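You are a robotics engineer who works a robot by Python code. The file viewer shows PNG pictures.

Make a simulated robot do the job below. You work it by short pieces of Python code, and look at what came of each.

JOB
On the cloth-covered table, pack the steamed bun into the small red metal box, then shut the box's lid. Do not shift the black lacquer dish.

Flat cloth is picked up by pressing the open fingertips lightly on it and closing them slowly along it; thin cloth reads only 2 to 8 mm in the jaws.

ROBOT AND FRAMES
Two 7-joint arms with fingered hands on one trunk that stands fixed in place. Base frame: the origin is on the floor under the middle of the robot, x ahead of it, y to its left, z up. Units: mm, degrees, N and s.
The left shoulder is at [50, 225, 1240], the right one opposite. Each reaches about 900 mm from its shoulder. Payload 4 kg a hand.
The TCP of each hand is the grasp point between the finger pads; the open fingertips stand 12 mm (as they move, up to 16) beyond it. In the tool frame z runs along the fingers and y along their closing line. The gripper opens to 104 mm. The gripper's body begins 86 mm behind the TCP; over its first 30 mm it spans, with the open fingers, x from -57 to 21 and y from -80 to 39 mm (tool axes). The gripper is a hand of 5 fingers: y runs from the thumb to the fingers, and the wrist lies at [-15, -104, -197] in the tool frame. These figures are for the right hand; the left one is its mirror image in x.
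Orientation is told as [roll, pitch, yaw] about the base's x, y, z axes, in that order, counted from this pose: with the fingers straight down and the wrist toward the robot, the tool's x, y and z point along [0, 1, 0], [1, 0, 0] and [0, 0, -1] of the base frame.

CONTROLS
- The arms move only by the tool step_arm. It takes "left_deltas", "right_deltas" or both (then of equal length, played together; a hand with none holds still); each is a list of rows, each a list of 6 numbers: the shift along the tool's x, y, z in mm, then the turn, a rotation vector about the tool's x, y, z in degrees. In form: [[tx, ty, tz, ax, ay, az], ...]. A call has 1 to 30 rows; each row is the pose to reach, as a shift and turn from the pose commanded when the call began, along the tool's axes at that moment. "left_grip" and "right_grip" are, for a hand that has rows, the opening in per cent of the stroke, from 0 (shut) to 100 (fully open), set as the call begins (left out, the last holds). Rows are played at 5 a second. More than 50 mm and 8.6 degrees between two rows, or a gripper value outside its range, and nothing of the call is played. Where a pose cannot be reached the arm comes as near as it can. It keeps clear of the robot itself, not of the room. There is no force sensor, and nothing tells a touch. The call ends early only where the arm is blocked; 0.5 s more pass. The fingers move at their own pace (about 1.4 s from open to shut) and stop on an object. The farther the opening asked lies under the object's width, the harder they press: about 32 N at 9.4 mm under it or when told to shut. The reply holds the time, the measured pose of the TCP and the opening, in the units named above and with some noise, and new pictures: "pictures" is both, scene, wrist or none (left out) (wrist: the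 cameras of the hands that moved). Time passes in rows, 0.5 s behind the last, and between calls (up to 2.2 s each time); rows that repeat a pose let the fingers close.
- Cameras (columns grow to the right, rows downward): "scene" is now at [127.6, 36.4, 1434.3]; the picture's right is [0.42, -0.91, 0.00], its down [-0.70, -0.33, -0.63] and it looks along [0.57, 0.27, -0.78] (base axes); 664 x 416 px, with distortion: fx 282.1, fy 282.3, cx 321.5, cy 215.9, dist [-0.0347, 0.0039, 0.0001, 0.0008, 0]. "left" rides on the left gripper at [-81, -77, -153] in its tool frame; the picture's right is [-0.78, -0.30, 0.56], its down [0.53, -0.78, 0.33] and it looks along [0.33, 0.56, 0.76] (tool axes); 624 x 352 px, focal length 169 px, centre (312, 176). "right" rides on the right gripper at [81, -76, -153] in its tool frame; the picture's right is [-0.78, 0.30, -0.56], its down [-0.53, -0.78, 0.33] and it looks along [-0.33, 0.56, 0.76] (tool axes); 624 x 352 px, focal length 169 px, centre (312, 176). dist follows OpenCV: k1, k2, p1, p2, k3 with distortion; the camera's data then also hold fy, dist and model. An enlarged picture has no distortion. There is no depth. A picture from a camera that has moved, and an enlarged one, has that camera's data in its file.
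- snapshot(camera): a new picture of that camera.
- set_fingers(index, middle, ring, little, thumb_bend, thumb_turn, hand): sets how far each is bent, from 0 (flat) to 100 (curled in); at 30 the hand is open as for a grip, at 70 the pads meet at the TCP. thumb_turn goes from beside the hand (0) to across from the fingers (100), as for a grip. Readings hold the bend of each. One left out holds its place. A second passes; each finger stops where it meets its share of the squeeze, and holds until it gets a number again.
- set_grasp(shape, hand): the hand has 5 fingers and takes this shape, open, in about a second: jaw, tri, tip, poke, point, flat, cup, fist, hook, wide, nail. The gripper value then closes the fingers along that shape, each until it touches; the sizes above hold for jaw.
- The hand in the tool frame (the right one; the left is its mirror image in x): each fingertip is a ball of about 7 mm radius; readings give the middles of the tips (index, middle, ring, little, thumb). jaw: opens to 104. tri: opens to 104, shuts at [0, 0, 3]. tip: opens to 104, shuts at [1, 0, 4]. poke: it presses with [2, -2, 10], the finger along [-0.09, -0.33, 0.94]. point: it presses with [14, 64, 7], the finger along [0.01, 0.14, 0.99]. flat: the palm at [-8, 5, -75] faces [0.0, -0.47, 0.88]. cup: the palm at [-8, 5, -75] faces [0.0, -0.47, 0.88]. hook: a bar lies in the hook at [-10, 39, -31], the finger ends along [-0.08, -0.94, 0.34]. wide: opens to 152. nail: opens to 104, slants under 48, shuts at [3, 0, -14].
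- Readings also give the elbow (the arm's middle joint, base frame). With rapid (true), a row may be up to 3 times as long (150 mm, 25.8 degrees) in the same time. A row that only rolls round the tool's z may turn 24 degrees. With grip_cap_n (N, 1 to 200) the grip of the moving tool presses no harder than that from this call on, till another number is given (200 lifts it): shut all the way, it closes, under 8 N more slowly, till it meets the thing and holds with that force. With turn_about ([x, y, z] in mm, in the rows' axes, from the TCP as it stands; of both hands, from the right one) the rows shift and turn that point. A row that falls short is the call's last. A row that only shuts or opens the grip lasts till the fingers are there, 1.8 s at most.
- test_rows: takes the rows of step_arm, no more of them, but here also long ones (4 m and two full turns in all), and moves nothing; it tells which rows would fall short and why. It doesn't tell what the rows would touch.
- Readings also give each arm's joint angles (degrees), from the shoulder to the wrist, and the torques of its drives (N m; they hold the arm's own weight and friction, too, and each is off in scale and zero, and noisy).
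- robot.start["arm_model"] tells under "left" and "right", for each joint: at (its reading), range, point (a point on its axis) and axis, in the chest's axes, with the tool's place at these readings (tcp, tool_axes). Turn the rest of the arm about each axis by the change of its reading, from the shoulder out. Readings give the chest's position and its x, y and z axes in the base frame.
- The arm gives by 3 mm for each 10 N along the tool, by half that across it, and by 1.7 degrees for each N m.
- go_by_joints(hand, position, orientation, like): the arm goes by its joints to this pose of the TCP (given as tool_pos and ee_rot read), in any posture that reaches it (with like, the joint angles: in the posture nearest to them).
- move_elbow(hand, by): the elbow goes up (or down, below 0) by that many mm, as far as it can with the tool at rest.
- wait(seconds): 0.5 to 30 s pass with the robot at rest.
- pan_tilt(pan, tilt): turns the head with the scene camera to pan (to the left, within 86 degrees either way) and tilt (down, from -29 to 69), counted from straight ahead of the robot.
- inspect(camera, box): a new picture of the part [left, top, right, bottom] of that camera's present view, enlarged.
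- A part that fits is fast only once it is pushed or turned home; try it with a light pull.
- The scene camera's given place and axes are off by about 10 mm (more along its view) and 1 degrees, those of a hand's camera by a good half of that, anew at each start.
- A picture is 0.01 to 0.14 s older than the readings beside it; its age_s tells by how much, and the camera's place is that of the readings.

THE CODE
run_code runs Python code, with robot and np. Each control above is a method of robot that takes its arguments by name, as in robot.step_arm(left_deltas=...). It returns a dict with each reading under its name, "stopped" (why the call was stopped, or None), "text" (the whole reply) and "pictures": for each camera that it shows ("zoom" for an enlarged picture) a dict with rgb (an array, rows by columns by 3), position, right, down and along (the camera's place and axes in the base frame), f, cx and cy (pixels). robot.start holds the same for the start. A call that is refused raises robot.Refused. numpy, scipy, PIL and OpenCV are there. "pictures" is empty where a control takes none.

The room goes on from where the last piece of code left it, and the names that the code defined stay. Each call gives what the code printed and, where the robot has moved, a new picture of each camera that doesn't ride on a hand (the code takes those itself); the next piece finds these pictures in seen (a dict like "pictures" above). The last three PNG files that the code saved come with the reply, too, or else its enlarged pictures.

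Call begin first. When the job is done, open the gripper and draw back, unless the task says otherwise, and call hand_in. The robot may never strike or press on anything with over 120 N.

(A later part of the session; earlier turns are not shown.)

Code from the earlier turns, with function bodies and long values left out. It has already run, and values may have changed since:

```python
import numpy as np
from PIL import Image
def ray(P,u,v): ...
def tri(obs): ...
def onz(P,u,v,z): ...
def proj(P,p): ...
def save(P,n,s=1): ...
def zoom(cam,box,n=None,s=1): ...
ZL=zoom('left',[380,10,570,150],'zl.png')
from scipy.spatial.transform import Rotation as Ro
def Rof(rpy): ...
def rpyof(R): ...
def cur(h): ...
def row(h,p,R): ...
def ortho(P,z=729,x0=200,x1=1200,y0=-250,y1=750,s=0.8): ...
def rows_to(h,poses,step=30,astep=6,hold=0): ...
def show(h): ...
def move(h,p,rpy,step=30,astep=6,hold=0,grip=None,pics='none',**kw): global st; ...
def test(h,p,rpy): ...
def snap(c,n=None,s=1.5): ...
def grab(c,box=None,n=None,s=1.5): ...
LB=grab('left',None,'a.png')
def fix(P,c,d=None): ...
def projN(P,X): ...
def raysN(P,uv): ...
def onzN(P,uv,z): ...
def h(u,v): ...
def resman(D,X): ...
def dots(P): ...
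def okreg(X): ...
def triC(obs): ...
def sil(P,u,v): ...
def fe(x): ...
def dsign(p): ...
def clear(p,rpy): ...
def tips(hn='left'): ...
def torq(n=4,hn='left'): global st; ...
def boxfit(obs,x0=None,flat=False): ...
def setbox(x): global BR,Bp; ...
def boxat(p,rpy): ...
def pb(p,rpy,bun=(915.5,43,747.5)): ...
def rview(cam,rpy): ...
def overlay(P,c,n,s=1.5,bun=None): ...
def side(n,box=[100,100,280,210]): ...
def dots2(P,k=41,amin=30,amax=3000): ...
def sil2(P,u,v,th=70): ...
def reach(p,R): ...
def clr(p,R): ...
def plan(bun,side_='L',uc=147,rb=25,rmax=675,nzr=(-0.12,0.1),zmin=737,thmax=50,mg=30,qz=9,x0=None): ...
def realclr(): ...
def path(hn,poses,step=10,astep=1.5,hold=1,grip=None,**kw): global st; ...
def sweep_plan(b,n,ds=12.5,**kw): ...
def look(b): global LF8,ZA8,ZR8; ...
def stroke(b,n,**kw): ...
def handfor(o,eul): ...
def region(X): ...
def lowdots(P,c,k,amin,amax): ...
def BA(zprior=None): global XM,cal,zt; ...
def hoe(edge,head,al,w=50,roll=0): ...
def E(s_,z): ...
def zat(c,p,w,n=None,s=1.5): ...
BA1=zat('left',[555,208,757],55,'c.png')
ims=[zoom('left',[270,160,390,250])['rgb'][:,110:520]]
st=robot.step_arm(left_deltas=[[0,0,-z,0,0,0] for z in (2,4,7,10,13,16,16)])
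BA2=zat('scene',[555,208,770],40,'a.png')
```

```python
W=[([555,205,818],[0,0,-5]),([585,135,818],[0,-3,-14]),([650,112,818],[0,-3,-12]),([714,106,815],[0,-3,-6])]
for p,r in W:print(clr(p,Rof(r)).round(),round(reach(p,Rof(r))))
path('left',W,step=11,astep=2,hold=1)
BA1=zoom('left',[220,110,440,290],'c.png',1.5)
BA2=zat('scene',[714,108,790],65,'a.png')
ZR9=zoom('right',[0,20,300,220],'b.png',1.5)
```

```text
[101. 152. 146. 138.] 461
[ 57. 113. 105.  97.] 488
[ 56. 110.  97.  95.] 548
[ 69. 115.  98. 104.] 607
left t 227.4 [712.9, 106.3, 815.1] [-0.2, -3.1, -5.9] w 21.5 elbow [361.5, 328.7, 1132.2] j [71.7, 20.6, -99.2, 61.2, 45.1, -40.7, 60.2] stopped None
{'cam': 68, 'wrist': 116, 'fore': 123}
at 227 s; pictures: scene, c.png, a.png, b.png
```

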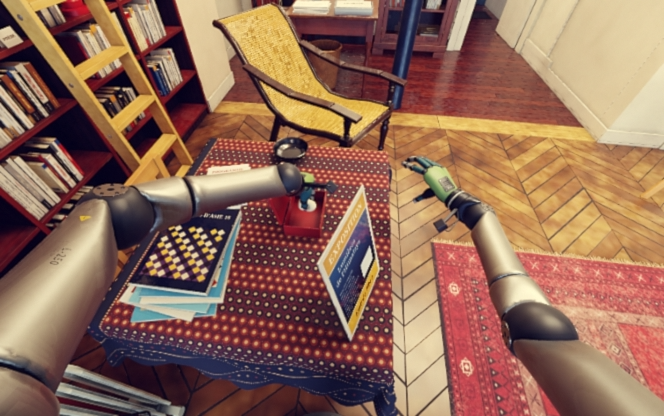

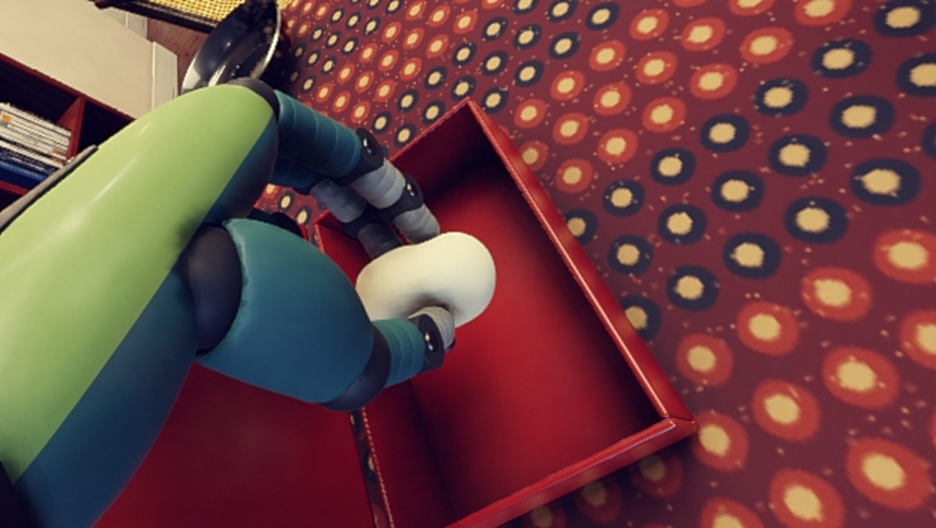

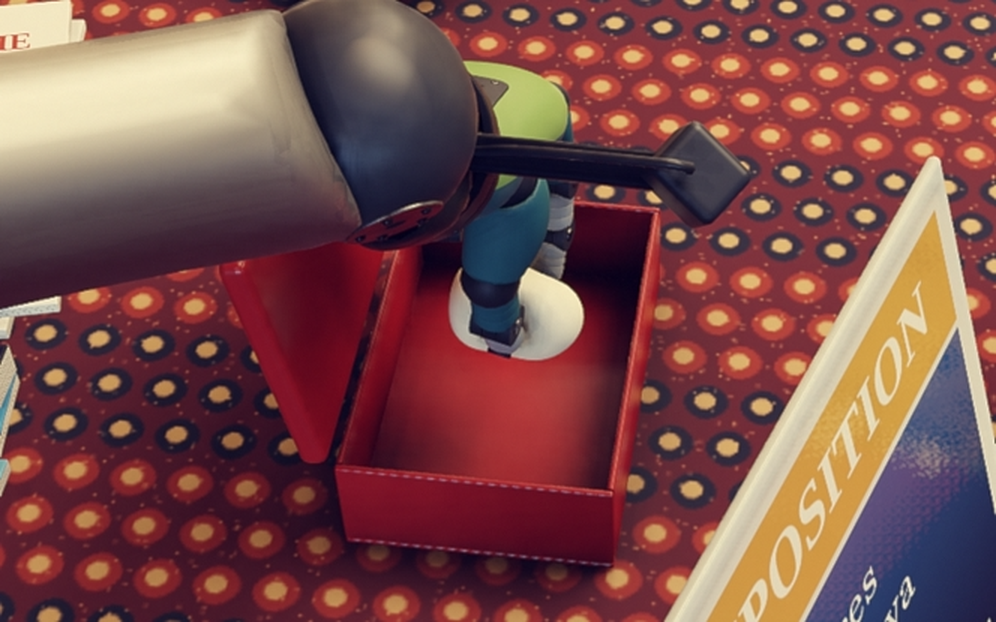

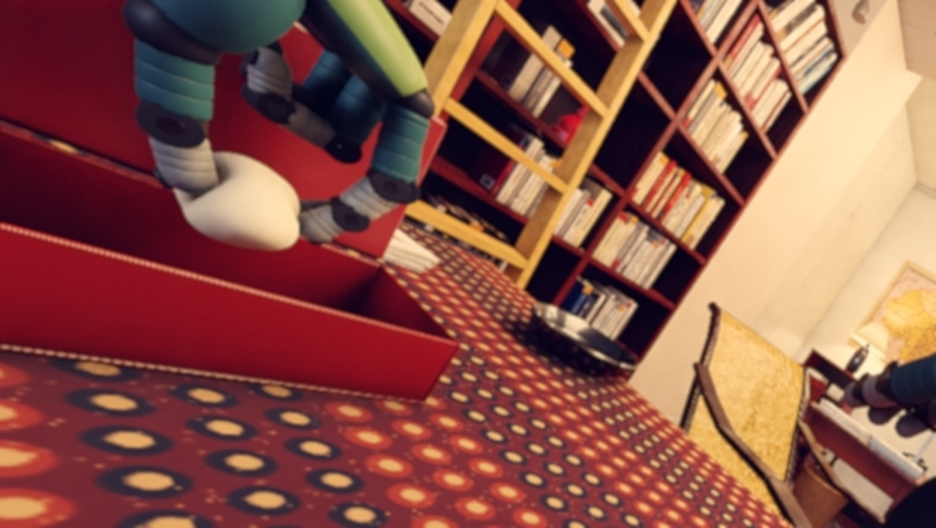

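```python
path('left',[([709,107,772],[0,-2,-6])],step=6,hold=0)
path('left',[([709,107,761.5],[0,-2,-6])],step=3,hold=2);print(st['left_joint torques'],tips()[[0,1,4]].tolist())
st=robot.step_arm(left_deltas=[[0,0,0,0,0,0]]*6,left_grip=54);print(st['left_gripper_width'],tips()[[0,1,4]].tolist())
BA1=zoom('left',[220,110,440,290],'b.png',1.5)
path('left',[([709,107,780],[0,-2,-6]),([708,107,835],[0,-3,-8])],step=6,hold=1)
BA1=zoom('left',[220,110,440,290],'c.png',1.5)
BA2=zat('scene',[714,108,790],65,'a.png')
```

```text
left t 229.5 [709.7, 106.8, 770.4] [0.1, -2.3, -6.0] w 21.1 elbow [363.6, 312.1, 1105.6] j [68.2, 17.6, -100.8, 54.9, 44.0, -36.6, 60.5] stopped None
{'cam': 80, 'wrist': 125, 'fore': 132}
left t 230.9 [709.6, 106.7, 762.2] [0.1, -2.0, -6.0] w 19.4 elbow [360.1, 308.6, 1108.0] j [67.5, 17.0, -100.7, 53.2, 44.9, -35.8, 59.3] stopped None
{'cam': 82, 'wrist': 127, 'fore': 134}
[26.46, 0.76, 6.69, 0.74, -0.28, 0.62, -0.1] [[726.5, 95.8, 758.2], [729.2, 114.2, 758.8], [690.7, 108.0, 757.8]]
54.6 [[743.7, 94.8, 758.9], [745.9, 111.6, 758.8], [672.8, 110.1, 757.4]]
left t 235.8 [709.5, 107.3, 836.1] [0.3, -2.9, -7.9] w 55.0 elbow [363.5, 344.5, 1144.9] j [74.1, 22.8, -99.8, 65.4, 46.9, -41.9, 58.4] stopped None
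{'cam': 63, 'wrist': 117, 'fore': 124}
at 236 s; pictures: scene, b.png, c.png, a.png
```

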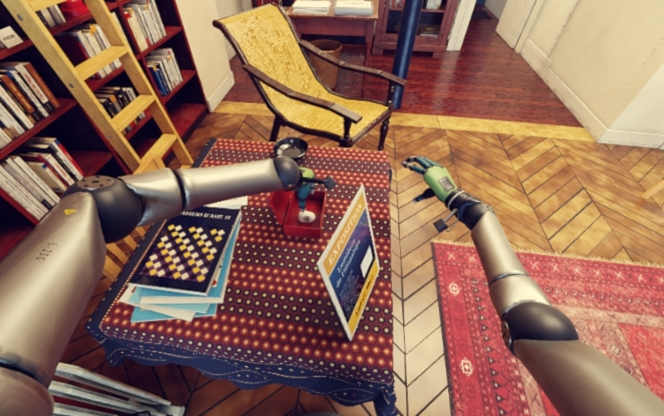

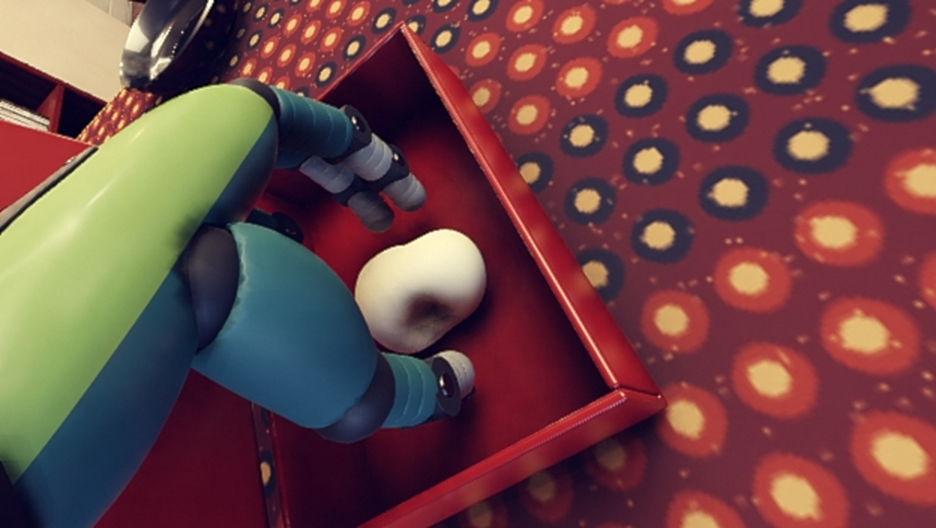

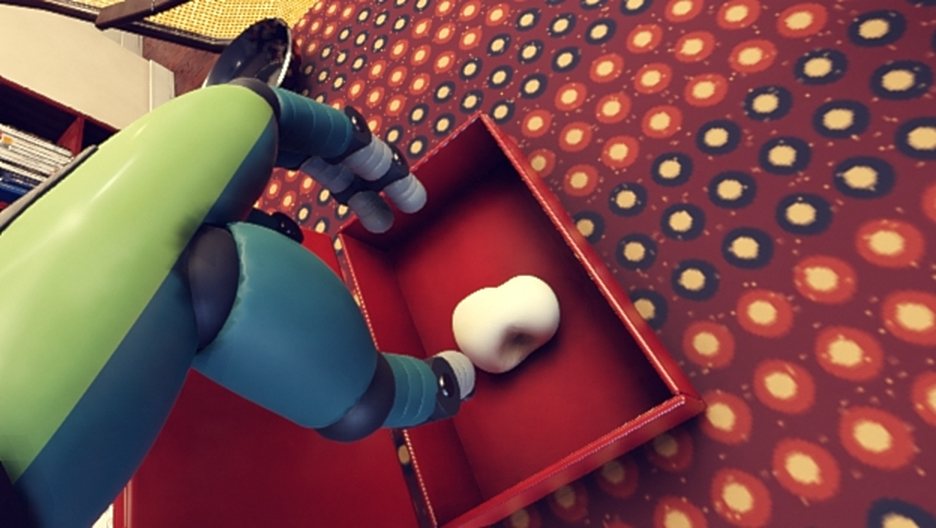

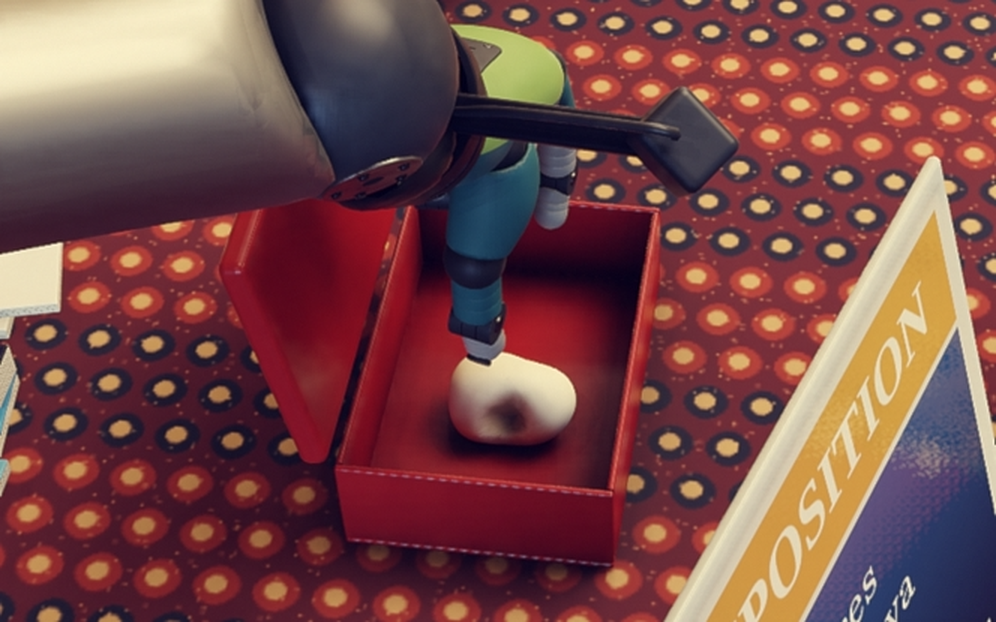

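```python
print('bun',triC([('left',BA1,*h(506,323)),('scene',BA2,*h(512,398))]))
path('left',[([690,125,880],[0,-3,-20]),([670,150,950],[0,-3,-35]),([640,230,960],[0,-3,-35])],step=15,astep=3,hold=1)
LL1=zat('left',[720,170,830],85,'c.png')
LL2=zat('scene',[720,150,820],60,'a.png')
LL3=zoom('right',[0,0,260,190],'b.png',1.5)
def Rlid(tilt,beta,head=-2.6):
    # fingers on the right (-y), thumb on the left; tilt rolls the wrist to the right, beta leans the wrist back
    return Ro.from_euler('z',head,degrees=True).as_matrix()@Ro.from_euler('x',tilt,degrees=True).as_matrix()@Ro.from_euler('y',-beta,degrees=True).as_matrix()@Rof([0,0,-90])
for p,t in (([665,195,885],-10),([665,130,885],10),([665,55,805],25)):
    R=Rlid(t,18);print(p,rpyof(R).round(1),(p+R@[15,-104,-197]).round(),round(reach(p,R)),clr(p,R).round());test('left',p,R)
```

```text
bun (array([705.3, 109.3, 761.6]), [0.2, 0.2])
left t 239.7 [638.7, 229.7, 961.0] [-0.5, -3.0, -35.2] w 55.0 elbow [283.3, 485.6, 1222.3] j [86.3, 51.2, -98.9, 87.4, 87.3, -38.3, 2.0] stopped None
{'cam': 202, 'wrist': 287, 'fore': 294}
[665, 195, 885] [ 18.  -10.  -92.6] [ 625.  333. 1056.] 613 [274. 310. 239. 308.]
every row is in reach
left fingertips at the last pose, as now bent (base frame): [[657.0, 161.0, 883.0], [674.0, 160.0, 889.0], [673.0, 213.0, 941.0], [683.0, 216.0, 951.0], [668.0, 232.0, 874.0]]
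[665, 130, 885] [ 18.   10.  -92.6] [ 622.  201. 1092.] 591 [172. 194. 169. 198.]
every row is in reach
left fingertips at the last pose, as now bent (base frame): [[657.0, 98.0, 871.0], [674.0, 95.0, 876.0], [672.0, 127.0, 944.0], [682.0, 126.0, 954.0], [668.0, 168.0, 887.0]]
[665, 55, 805] [ 18.   25.  -92.6] [ 619.   70. 1023.] 628 [85. 62. 64. 91.]
every row is in reach
left fingertips at the last pose, as now bent (base frame): [[657.0, 28.0, 782.0], [674.0, 23.0, 787.0], [672.0, 37.0, 860.0], [681.0, 34.0, 870.0], [668.0, 91.0, 816.0]]
at 240 s; pictures: scene, c.png, a.png, b.png
```

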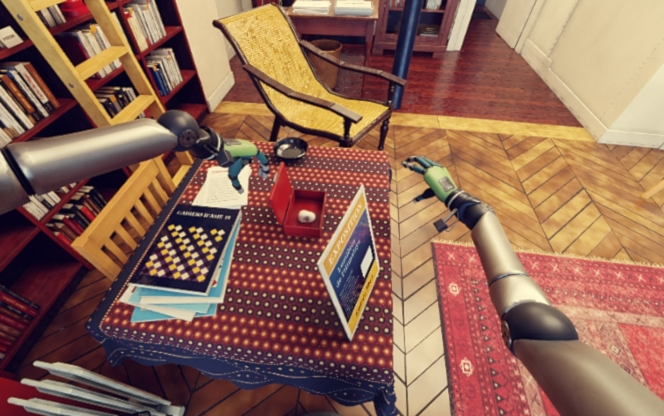

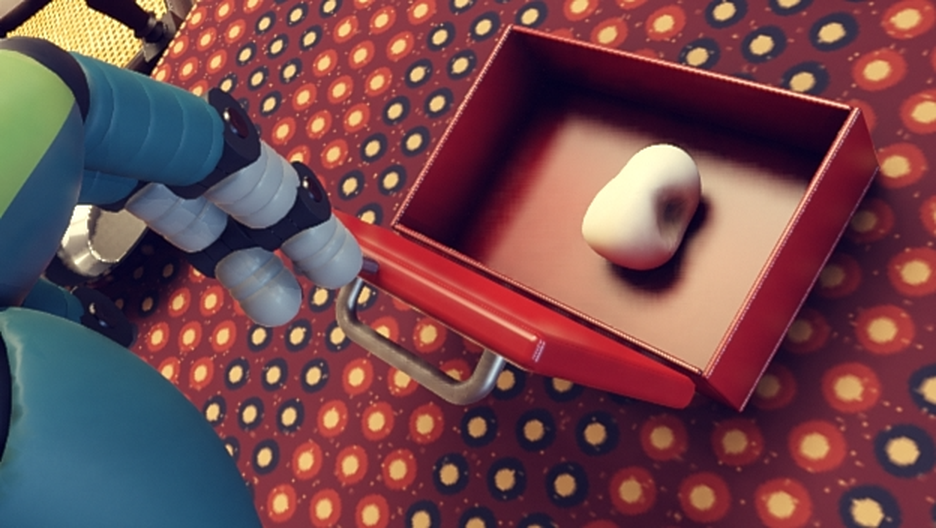

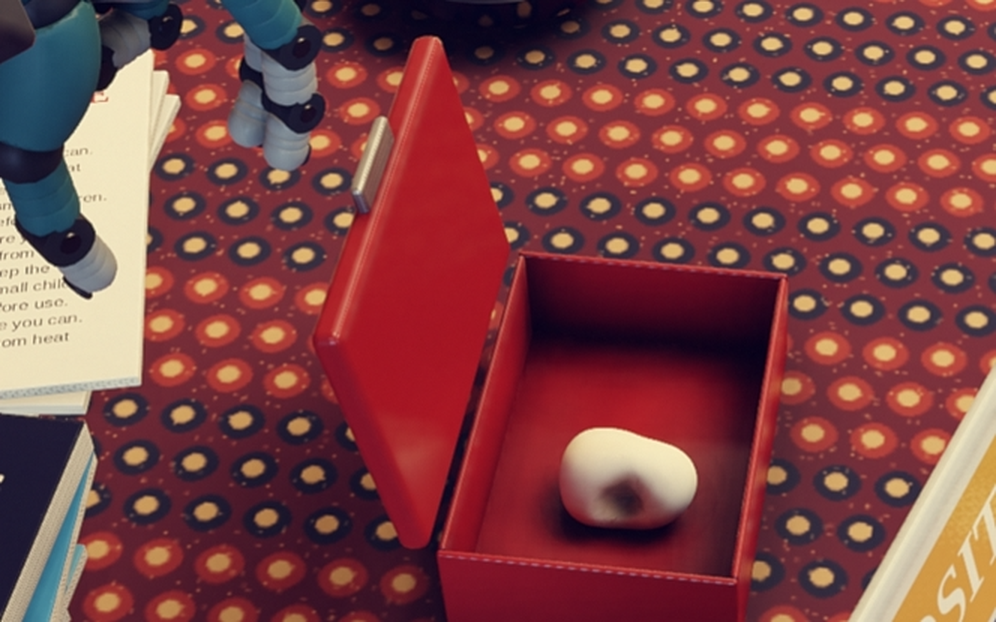

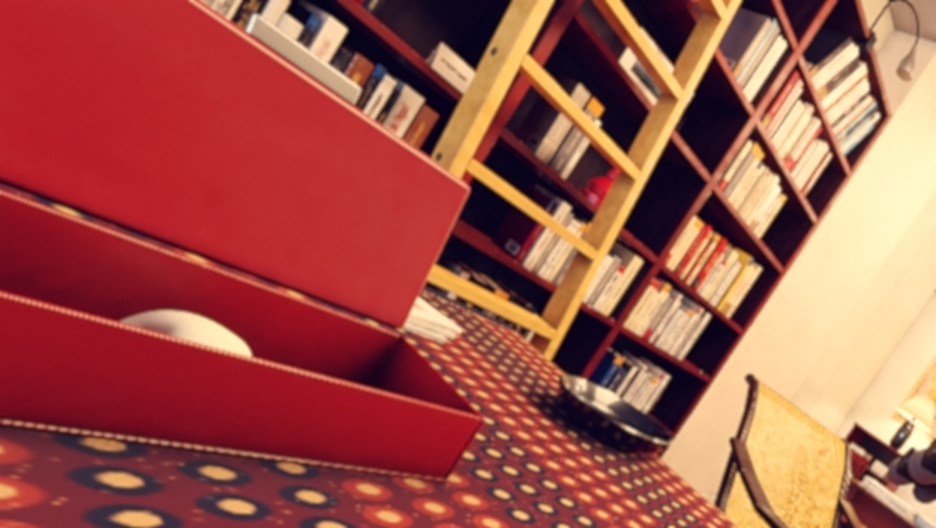

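```python
print('lid near top',triC([('left',LL1,*h(538,351)),('scene',LL2,*h(326,340))]))
print('lid near bottom',triC([('left',LL1,*h(689,396)),('scene',LL2,*h(414,544))]))
print('lid far top inner',triC([('right',LL3,*h(470,188)),('scene',LL2,*h(440,42))]))
print('NLt',triC([('left',LL1,*h(708,374)),('scene',LL2,*h(440,554))]),'FLt',triC([('left',LL1,*h(394,226)),('scene',LL2,*h(520,253))]))
print('NRt',triC([('left',LL1,*h(859,108)),('scene',LL2,*h(737,583))]),'FRt',triC([('left',LL1,*h(512,27)),('scene',LL2,*h(787,275))]))
print('handle near',triC([('left',LL1,*h(466,395)),('left',ZL,197,240),('left',LB,*h(625,267))]))
R=Rlid(-5,18)
path('left',[([660,205,945],R)],step=15,astep=5,hold=1)
print(tips())
LL1=zoom('left',[220,110,440,290],'c.png',1.5)
LL2=zat('scene',[690,170,860],70,'a.png')
```

```text
lid near top (array([647.5, 197. , 889.7]), [1.0, 1.0])
lid near bottom (array([645.4, 179.5, 787.2]), [1.2, 1.2])
lid far top inner (array([800.5, 183.7, 894.6]), [1.6, 1.6])
NLt (array([643.8, 169.7, 784.6]), [0.9, 0.9]) FLt (array([802.4, 164.2, 782.8]), [1.2, 1.2])
NRt (array([640.4,  61.5, 782.6]), [1.2, 1.2]) FRt (array([799.8,  55. , 780.7]), [1.7, 1.7])
handle near (array([690.6, 215.8, 838.6]), [0.9, 0.7, 1.0])
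left t 242.5 [659.4, 205.7, 942.8] [18.1, -4.9, -92.4] w 55.0 elbow [313.4, 448.6, 1163.4] j [73.2, 42.3, -80.0, 67.2, 118.1, -56.6, -87.4] stopped None
{'cam': 272, 'wrist': 315, 'fore': 322}
[[ 651.3  170.5  938.9]
 [ 667.5  169.8  944. ]
 [ 666.1  217.5 1001.9]
 [ 675.6  220.4 1011.6]
 [ 661.5  242.3  936.1]]
at 243 s; pictures: scene, c.png, a.png
```

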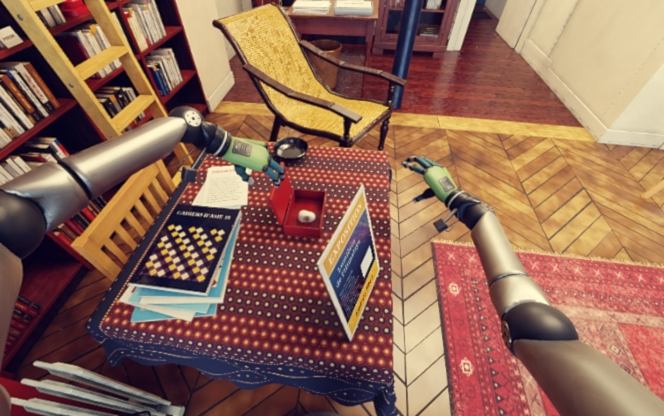

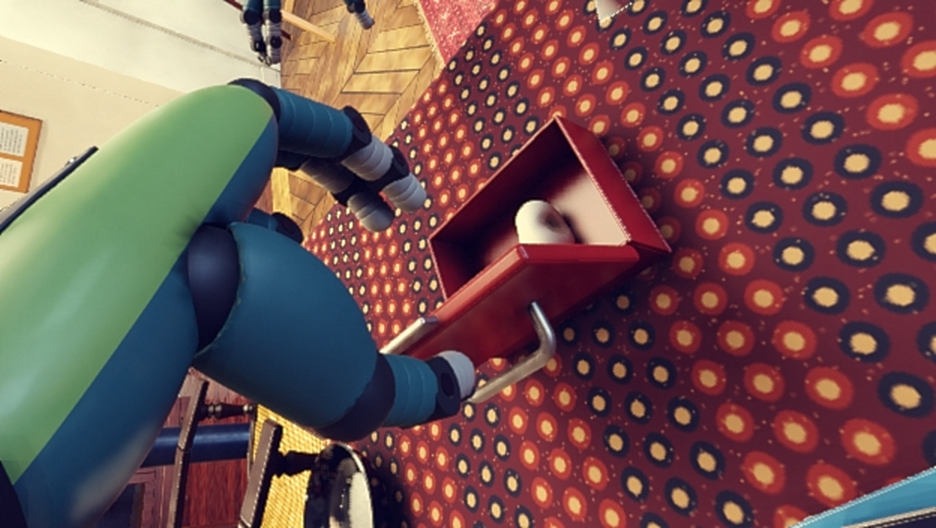

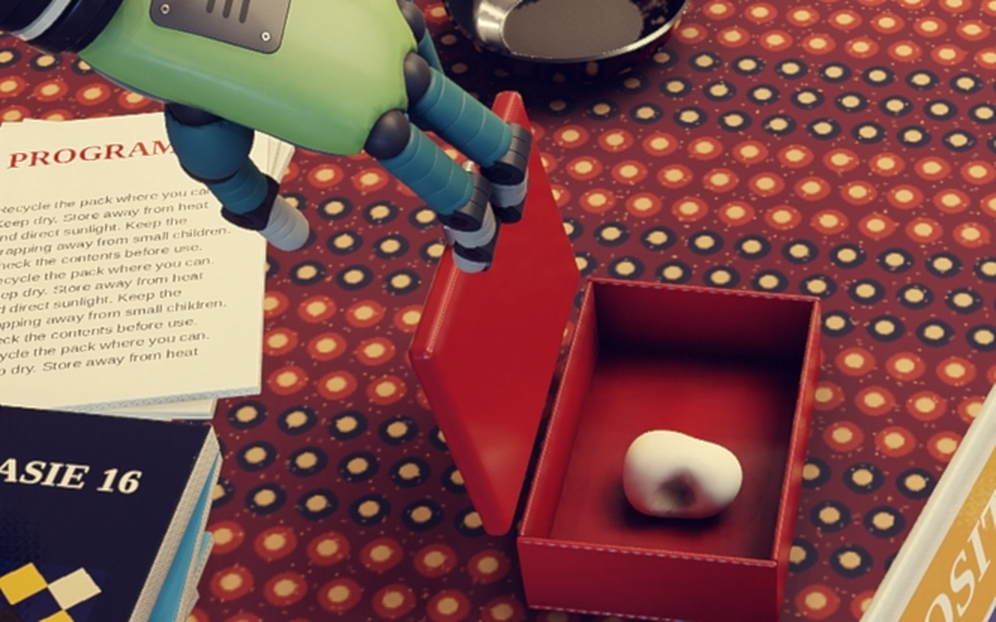

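```python
hd=np.radians(-2.6);ux=np.array([np.cos(hd),np.sin(hd),0]);wy=np.array([-np.sin(hd),np.cos(hd),0]);ez=np.array([0,0,1.])
H0=np.array([645,172.5,785.])
def lidpt(phi,rho,n,u=21):
    f=np.radians(phi);return H0+u*ux+rho*(-np.cos(f)*wy+np.sin(f)*ez)+n*(np.sin(f)*wy+np.cos(f)*ez)
R=Rlid(-10,10)
path('left',[(lidpt(100,135,6),R)],step=8,astep=3,hold=1,grip=34,grip_cap_n=6)
path('left',[(lidpt(100,97,6),R)],step=6,astep=3,hold=1);print(tips())
st=robot.step_arm(left_deltas=[[0,0,0,0,0,0]]*4,left_grip=18);print(st['left_gripper_width'],st['left_fingertips'],st['left_bend'])
LL1=zoom('left',[220,110,440,290],'b.png',1.5)
path('left',[(lidpt(ph,97,6),Rlid(90-ph,10)) for ph in np.arange(97.5,69,-2.5)],step=8,astep=3,hold=2)
LL1=zoom('left',[220,110,440,290],'c.png',1.5)
LL2=zat('scene',[690,140,850],70,'a.png')
```

```text
left t 244.0 [667.7, 200.2, 916.9] [9.9, -9.6, -92.9] w 34.1 elbow [336.7, 404.7, 1146.8] j [71.2, 34.0, -77.4, 50.1, 124.3, -67.2, -93.7] stopped None
{'cam': 286, 'wrist': 329, 'fore': 318}
left t 245.7 [668.6, 193.8, 882.3] [9.9, -10.1, -92.6] w 34.9 elbow [336.2, 390.5, 1133.6] j [68.7, 31.4, -78.1, 45.9, 125.7, -65.5, -97.6] stopped None
{'cam': 282, 'wrist': 320, 'fore': 302}
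[[659.1 168.8 880.5]
 [676.3 169.  883.6]
 [684.  210.2 938.6]
 [694.2 212.3 947.5]
 [670.3 219.  875. ]]
19.0 [[-9.3, 16.4, 3.5], [8.0, 16.8, 3.7], [24.5, -7.0, -55.0], [36.0, -7.9, -62.4], [-0.1, -17.4, 3.4]] [63.0, 63.0, 95.0, 96.0, 63.0, 100.0]
left t 250.7 [662.8, 144.1, 876.2] [10.2, 19.7, -92.4] w 18.1 elbow [373.2, 345.7, 1182.7] j [80.2, 23.3, -97.9, 57.9, 100.4, -59.1, -66.6] stopped None
{'cam': 162, 'wrist': 181, 'fore': 188}
at 251 s; pictures: scene, b.png, c.png, a.png
```

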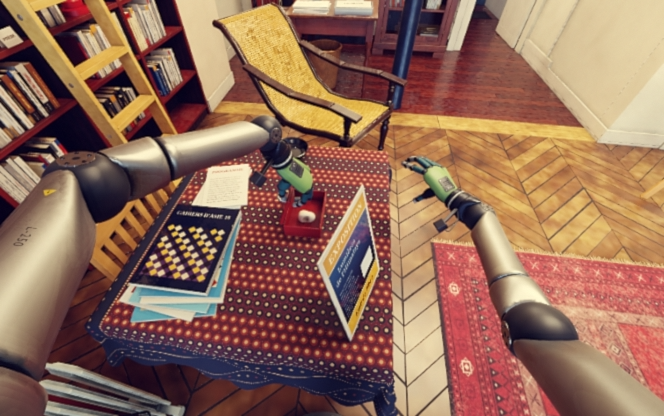

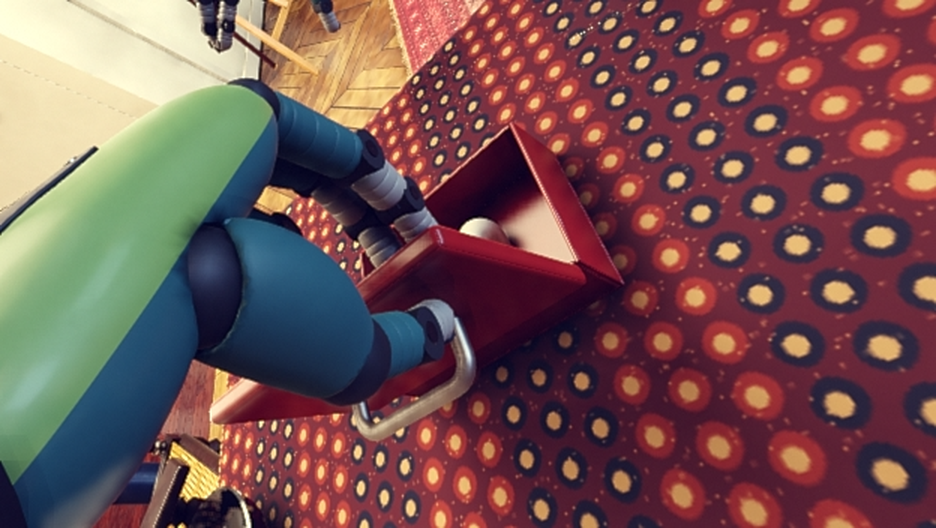

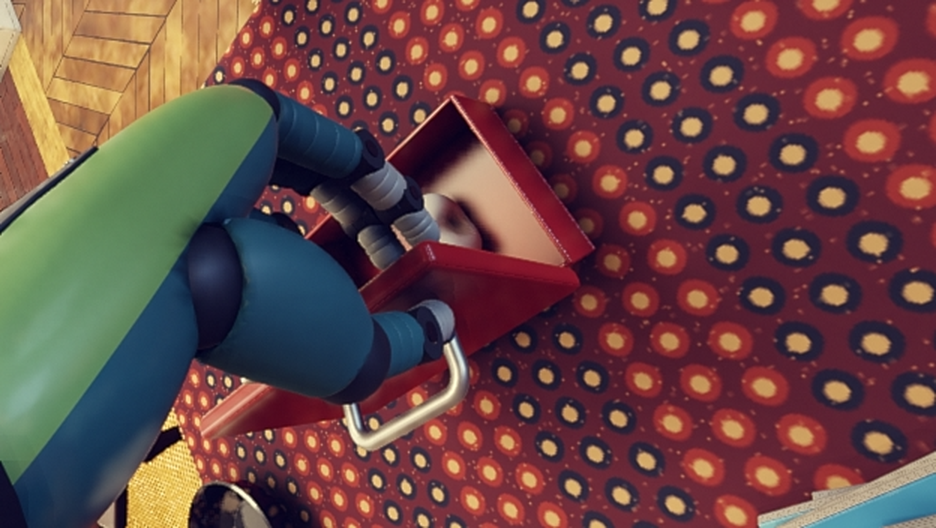

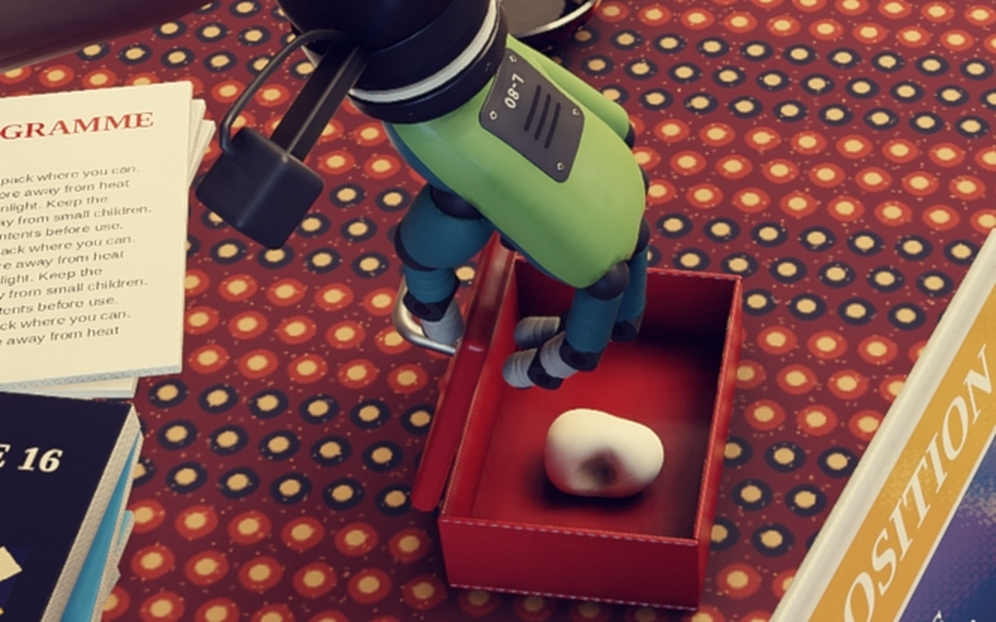

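```python
def cage(phi,tilt,half=21.5,rf=99,u=19):
    R=Rlid(tilt,10);g=np.radians(90-phi-tilt)
    th=lidpt(phi,rf-2*half*np.sin(g),17,u)
    return th-R@[0,-half,3.4],R
W=[cage(ph,min(30,90-ph-2),rf=96+(70-ph)/12) for ph in np.arange(72,41,-2.5)]
print(clr(*W[-1]).round(),round(reach(*W[-1])))
path('left',W,step=8,astep=3,hold=2,grip=28);print(st['left_fingertips'])
LL2=zat('scene',[690,120,820],70,'b.png')
W=[cage(ph,30,rf=99) for ph in np.arange(40,21,-2)]
print(clr(*W[-1]).round(),round(reach(*W[-1])))
path('left',W,step=8,astep=3,hold=2);print(st['left_fingertips'],tips())
LL2=zat('scene',[690,120,820],70,'a.png')
LL3=zoom('right',[0,0,260,190],'c.png',1.5)
```

```text
[ 95.  97. 101. 110.] 629
left t 254.0 [662.3, 99.4, 847.2] [9.9, 30.1, -92.5] w 29.9 elbow [388.9, 278.1, 1175.8] j [80.3, 12.1, -104.6, 51.5, 93.9, -60.3, -58.2] stopped None
{'cam': 95, 'wrist': 98, 'fore': 105}
[[-9.4, 20.4, 4.1], [9.0, 22.4, 4.2], [24.5, -7.0, -55.0], [36.0, -7.9, -62.4], [-0.4, -22.3, 3.4]]
[ 94.  83.  85. 102.] 638
left t 256.7 [658.5, 90.9, 820.1] [9.9, 30.1, -92.5] w 30.0 elbow [389.2, 263.8, 1159.1] j [77.3, 9.9, -104.4, 48.2, 92.7, -58.6, -58.9] stopped None
{'cam': 93, 'wrist': 83, 'fore': 90}
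[[-9.4, 20.4, 4.1], [9.0, 22.4, 4.2], [24.5, -7.0, -55.0], [36.0, -7.9, -62.4], [-0.4, -22.3, 3.4]] [[649.3  76.5 805. ]
 [667.3  72.4 806.6]
 [672.2  67.1 874.1]
 [682.   62.7 882.6]
 [659.6 111.9 828.3]]
at 257 s; pictures: scene, b.png, a.png, c.png
```

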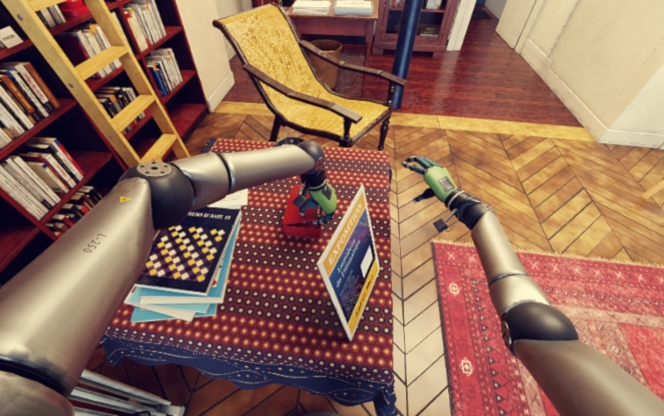

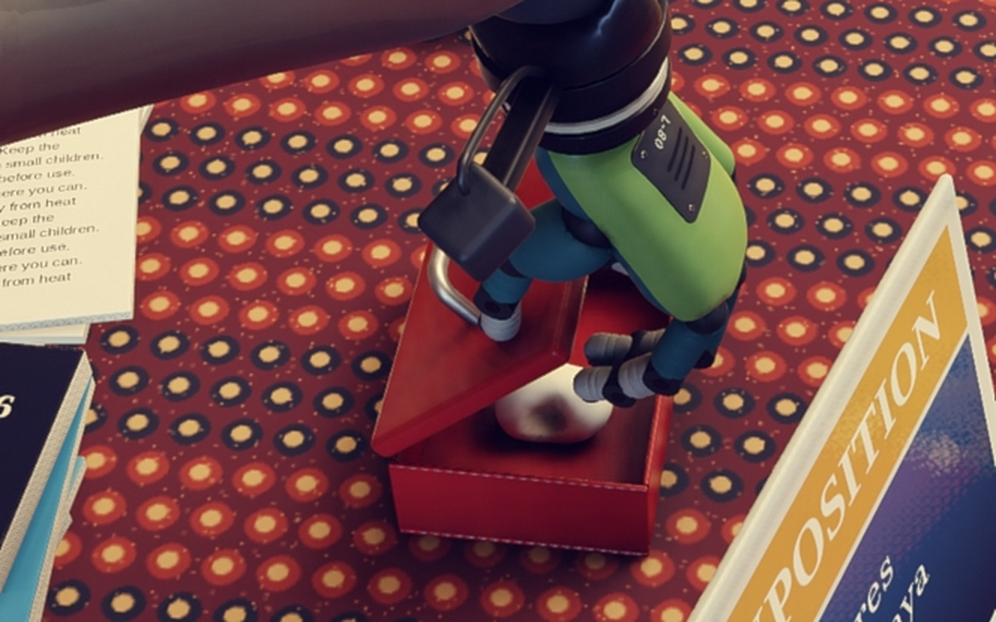

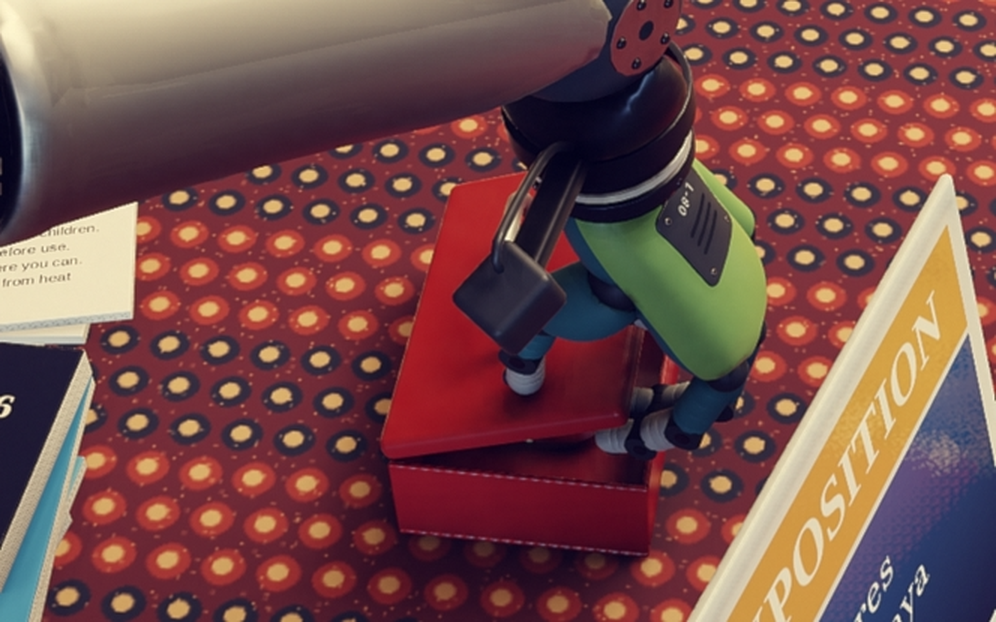

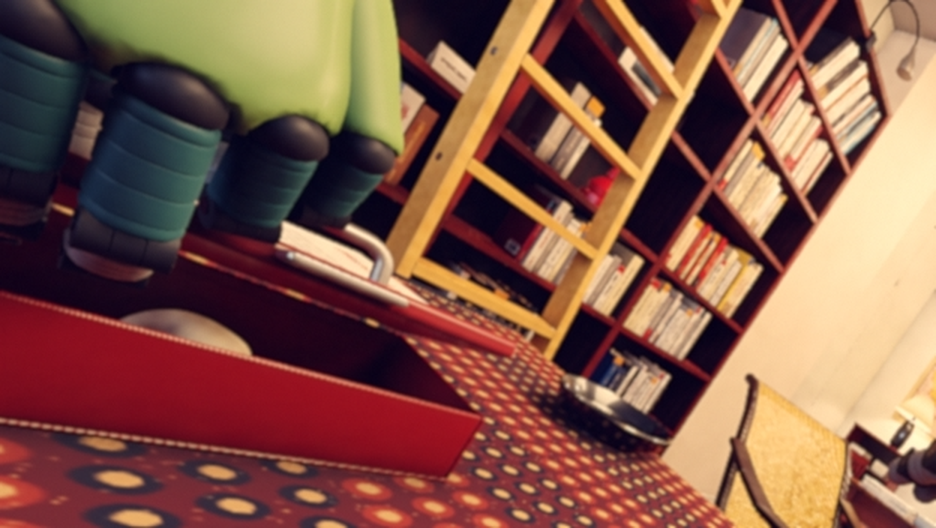

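```python
R=Rlid(30,10)
def thumbat(phi,rho,n,half=28,u=24): return lidpt(phi,rho,n,u)-R@[0,-half,3.4],R
path('left',[thumbat(22,72,21,u=19),thumbat(22,92,19)],step=4,hold=2,grip=40);print(tips()[[0,1,4]].tolist())
LL2=zat('scene',[690,120,820],70,'b.png')
path('left',[thumbat(ph,92,17) for ph in np.arange(21,0.5,-1.5)],step=4,hold=2);print(tips()[[0,1,4]].tolist(),st['left_joint torques'])
LL2=zat('scene',[690,120,800],60,'a.png')
LL3=zoom('right',[0,50,200,190],'c.png',1.5)
```

```text
left t 258.8 [663.9, 69.3, 825.7] [9.9, 30.0, -93.0] w 42.1 elbow [392.8, 239.2, 1160.5] j [77.7, 5.9, -105.1, 43.9, 94.6, -59.2, -60.0] stopped None
{'cam': 75, 'wrist': 69, 'fore': 76}
[[655.1, 47.8, 806.2], [673.1, 46.1, 809.6], [665.9, 94.8, 837.0]]
left t 262.4 [663.2, 53.6, 792.6] [9.9, 30.2, -92.5] w 42.3 elbow [387.1, 213.4, 1136.0] j [73.7, 1.1, -104.3, 36.0, 93.8, -57.7, -62.2] stopped None
{'cam': 68, 'wrist': 54, 'fore': 60}
[[654.6, 32.1, 773.1], [672.6, 30.5, 776.5], [665.2, 80.1, 804.2]] [27.82, -0.33, 4.91, -0.09, -0.01, 0.34, -0.04]
at 262 s; pictures: scene, b.png, a.png, c.png
```

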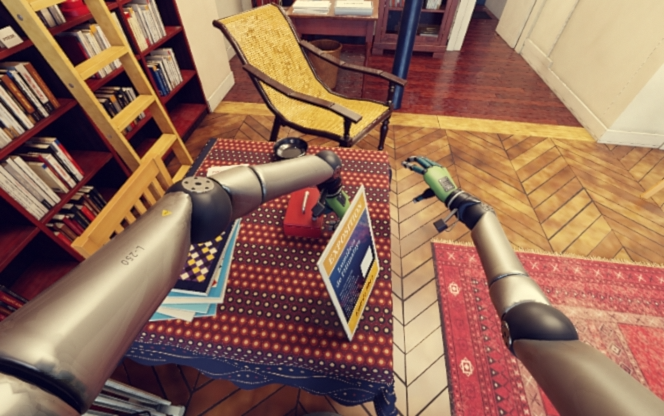

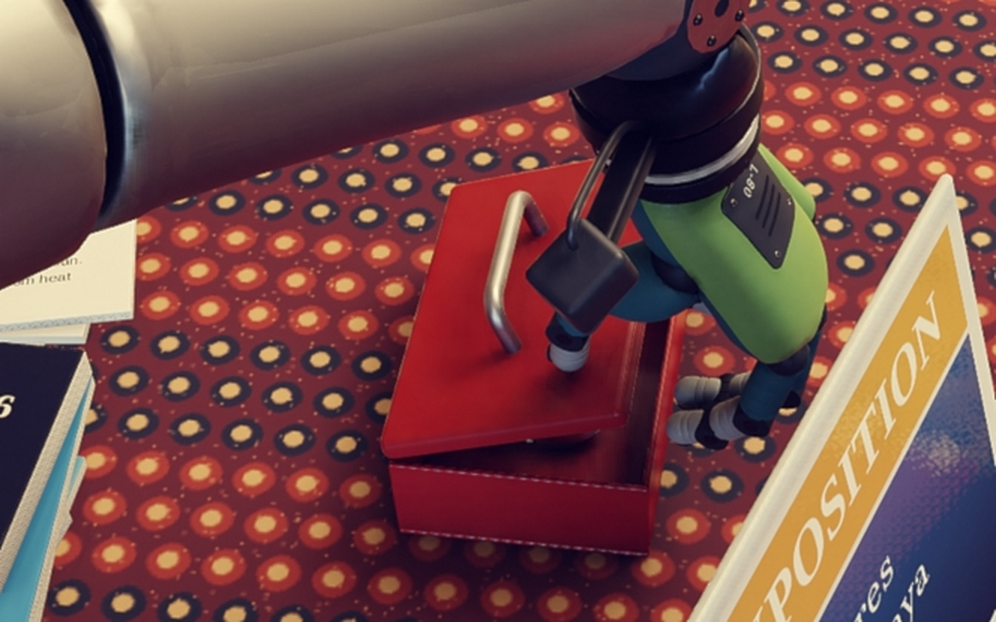

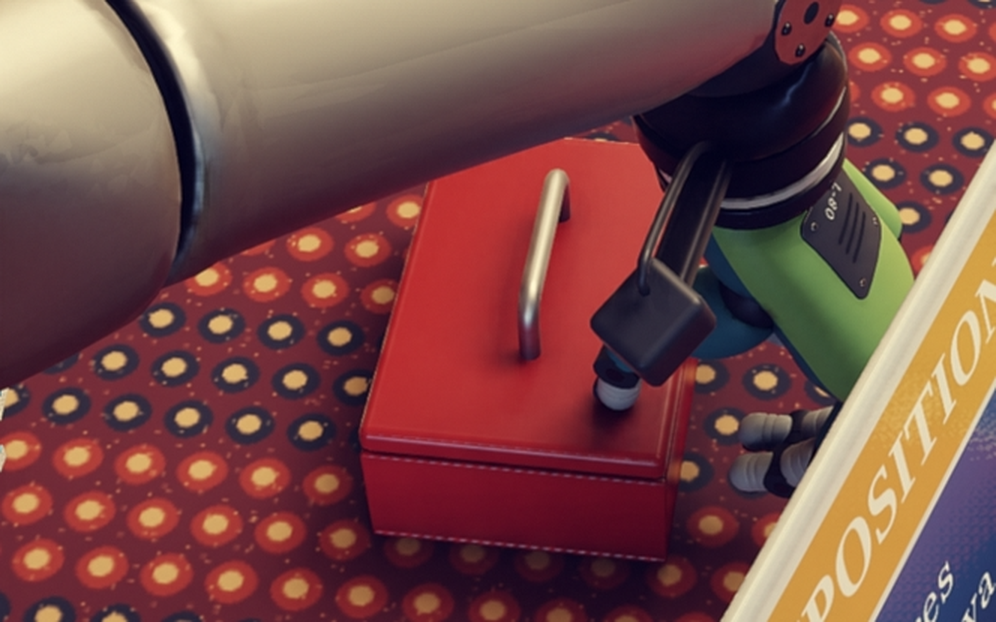

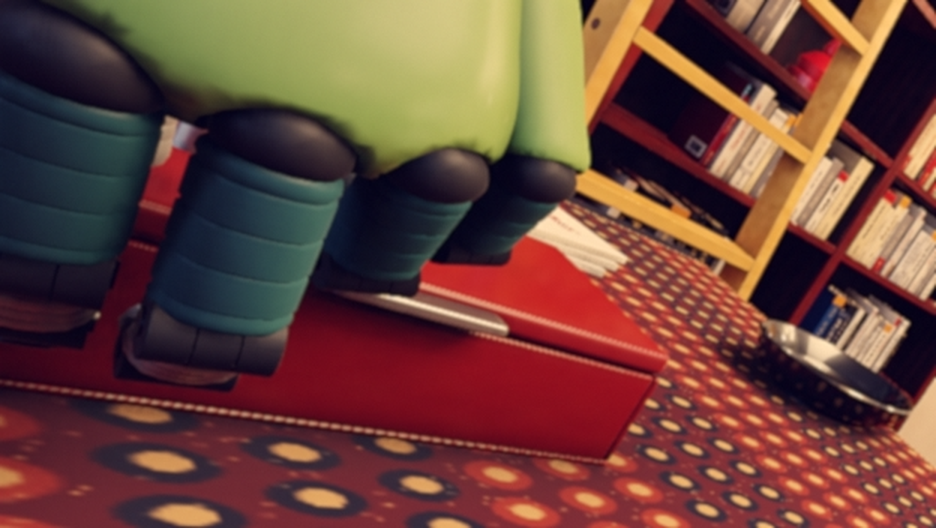

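```python
pc,Rc=cur('left');print(torq(2))
dz=Rc.T@[0,0,-1.]
st=robot.step_arm(left_deltas=[[*(dz*z),0,0,0] for z in (1,2,3,4,5,5,5)]);show('left');print(tips()[4],st['left_joint torques'],st['left_bend'])
LL2=zat('scene',[680,115,780],35,'b.png')
path('left',[(pc+[0,0,25],Rc),(pc+[-5,25,95],Rlid(15,10)),([620,220,950],Rlid(0,10))],step=14,astep=3,hold=1)
LL2=zat('scene',[700,115,780],50,'a.png')
LL3=zoom('right',[0,50,200,190],'c.png',1.5)
```

```text
[27.45 -0.44  5.03 -0.31  0.04  0.31 -0.07]
left t 265.2 [663.4, 52.4, 791.9] [10.0, 30.5, -92.2] w 43.0 elbow [383.2, 204.8, 1136.1] j [73.3, 0.3, -104.2, 34.5, 93.6, -57.8, -62.6] stopped None
[664.6  80.5 805. ] [23.57, -0.01, 3.58, -0.33, -0.03, 0.85, -0.12] [54.0, 54.0, 95.0, 96.0, 53.0, 100.0]
left t 269.6 [620.9, 220.7, 945.2] [10.2, -0.6, -92.9] w 42.4 elbow [306.3, 459.2, 1187.9] j [77.2, 45.3, -85.5, 72.0, 117.4, -61.9, -80.4] stopped None
{'cam': 274, 'wrist': 316, 'fore': 323}
at 270 s; pictures: scene, b.png, a.png, c.png
```

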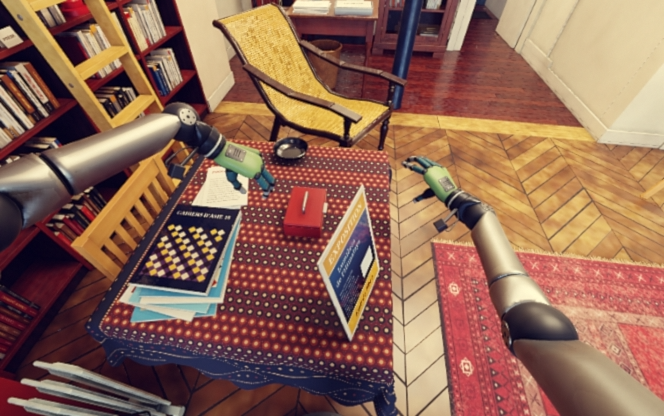

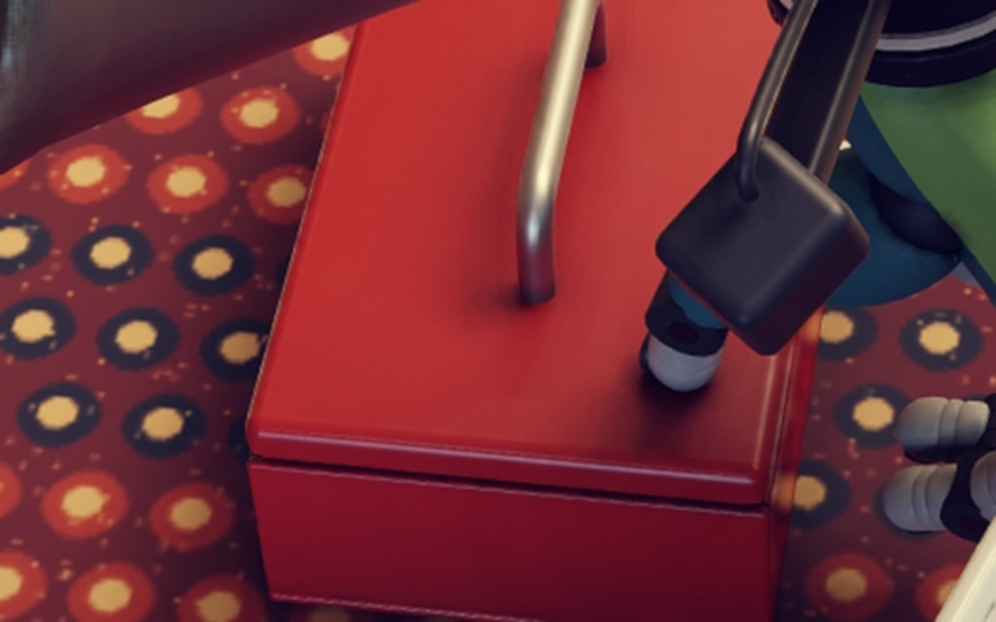

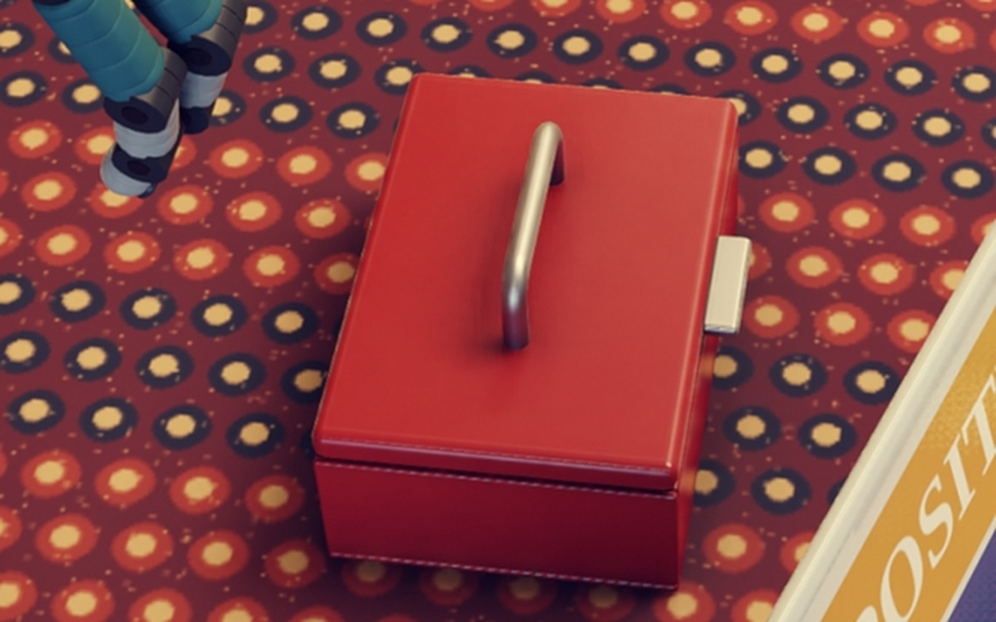

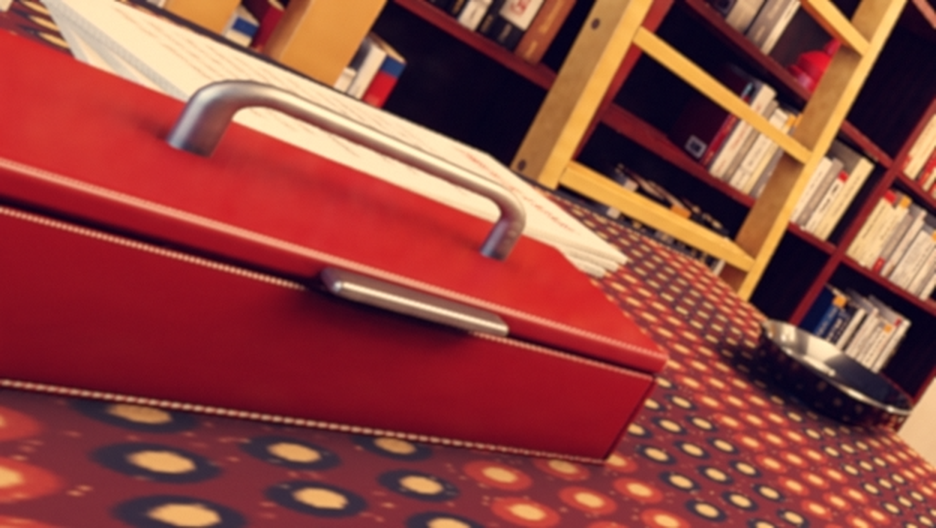

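```python
test('left',[570,200,820],[0,-45,0])
path('left',[([580,220,900],[0,-15,-30])],step=15,astep=5,hold=0)
path('left',[([570,200,820],[0,-45,0])],step=10,astep=4,hold=2)
LL1=zat('left',[642,115,780],60,'c.png',2)
```

```text
every row is in reach
left fingertips at the last pose, as now bent (base frame): [[592.0, 192.0, 836.0], [592.0, 210.0, 836.0], [526.0, 226.0, 853.0], [520.0, 237.0, 857.0], [551.0, 201.0, 798.0]]
left t 272.8 [579.1, 222.1, 899.4] [0.2, -15.0, -30.2] w 42.4 elbow [221.0, 521.8, 1161.6] j [65.1, 61.0, -88.3, 104.0, 43.9, -25.5, 36.1] stopped None
{'cam': 152, 'wrist': 232, 'fore': 239}
left t 275.5 [570.2, 199.6, 819.2] [-0.1, -44.8, 0.1] w 42.7 elbow [123.1, 437.0, 969.1] j [13.1, 39.3, -50.9, 99.7, -54.9, -45.0, 98.5] stopped None
{'cam': 95, 'wrist': 154, 'fore': 161}
at 276 s; pictures: scene, c.png
```

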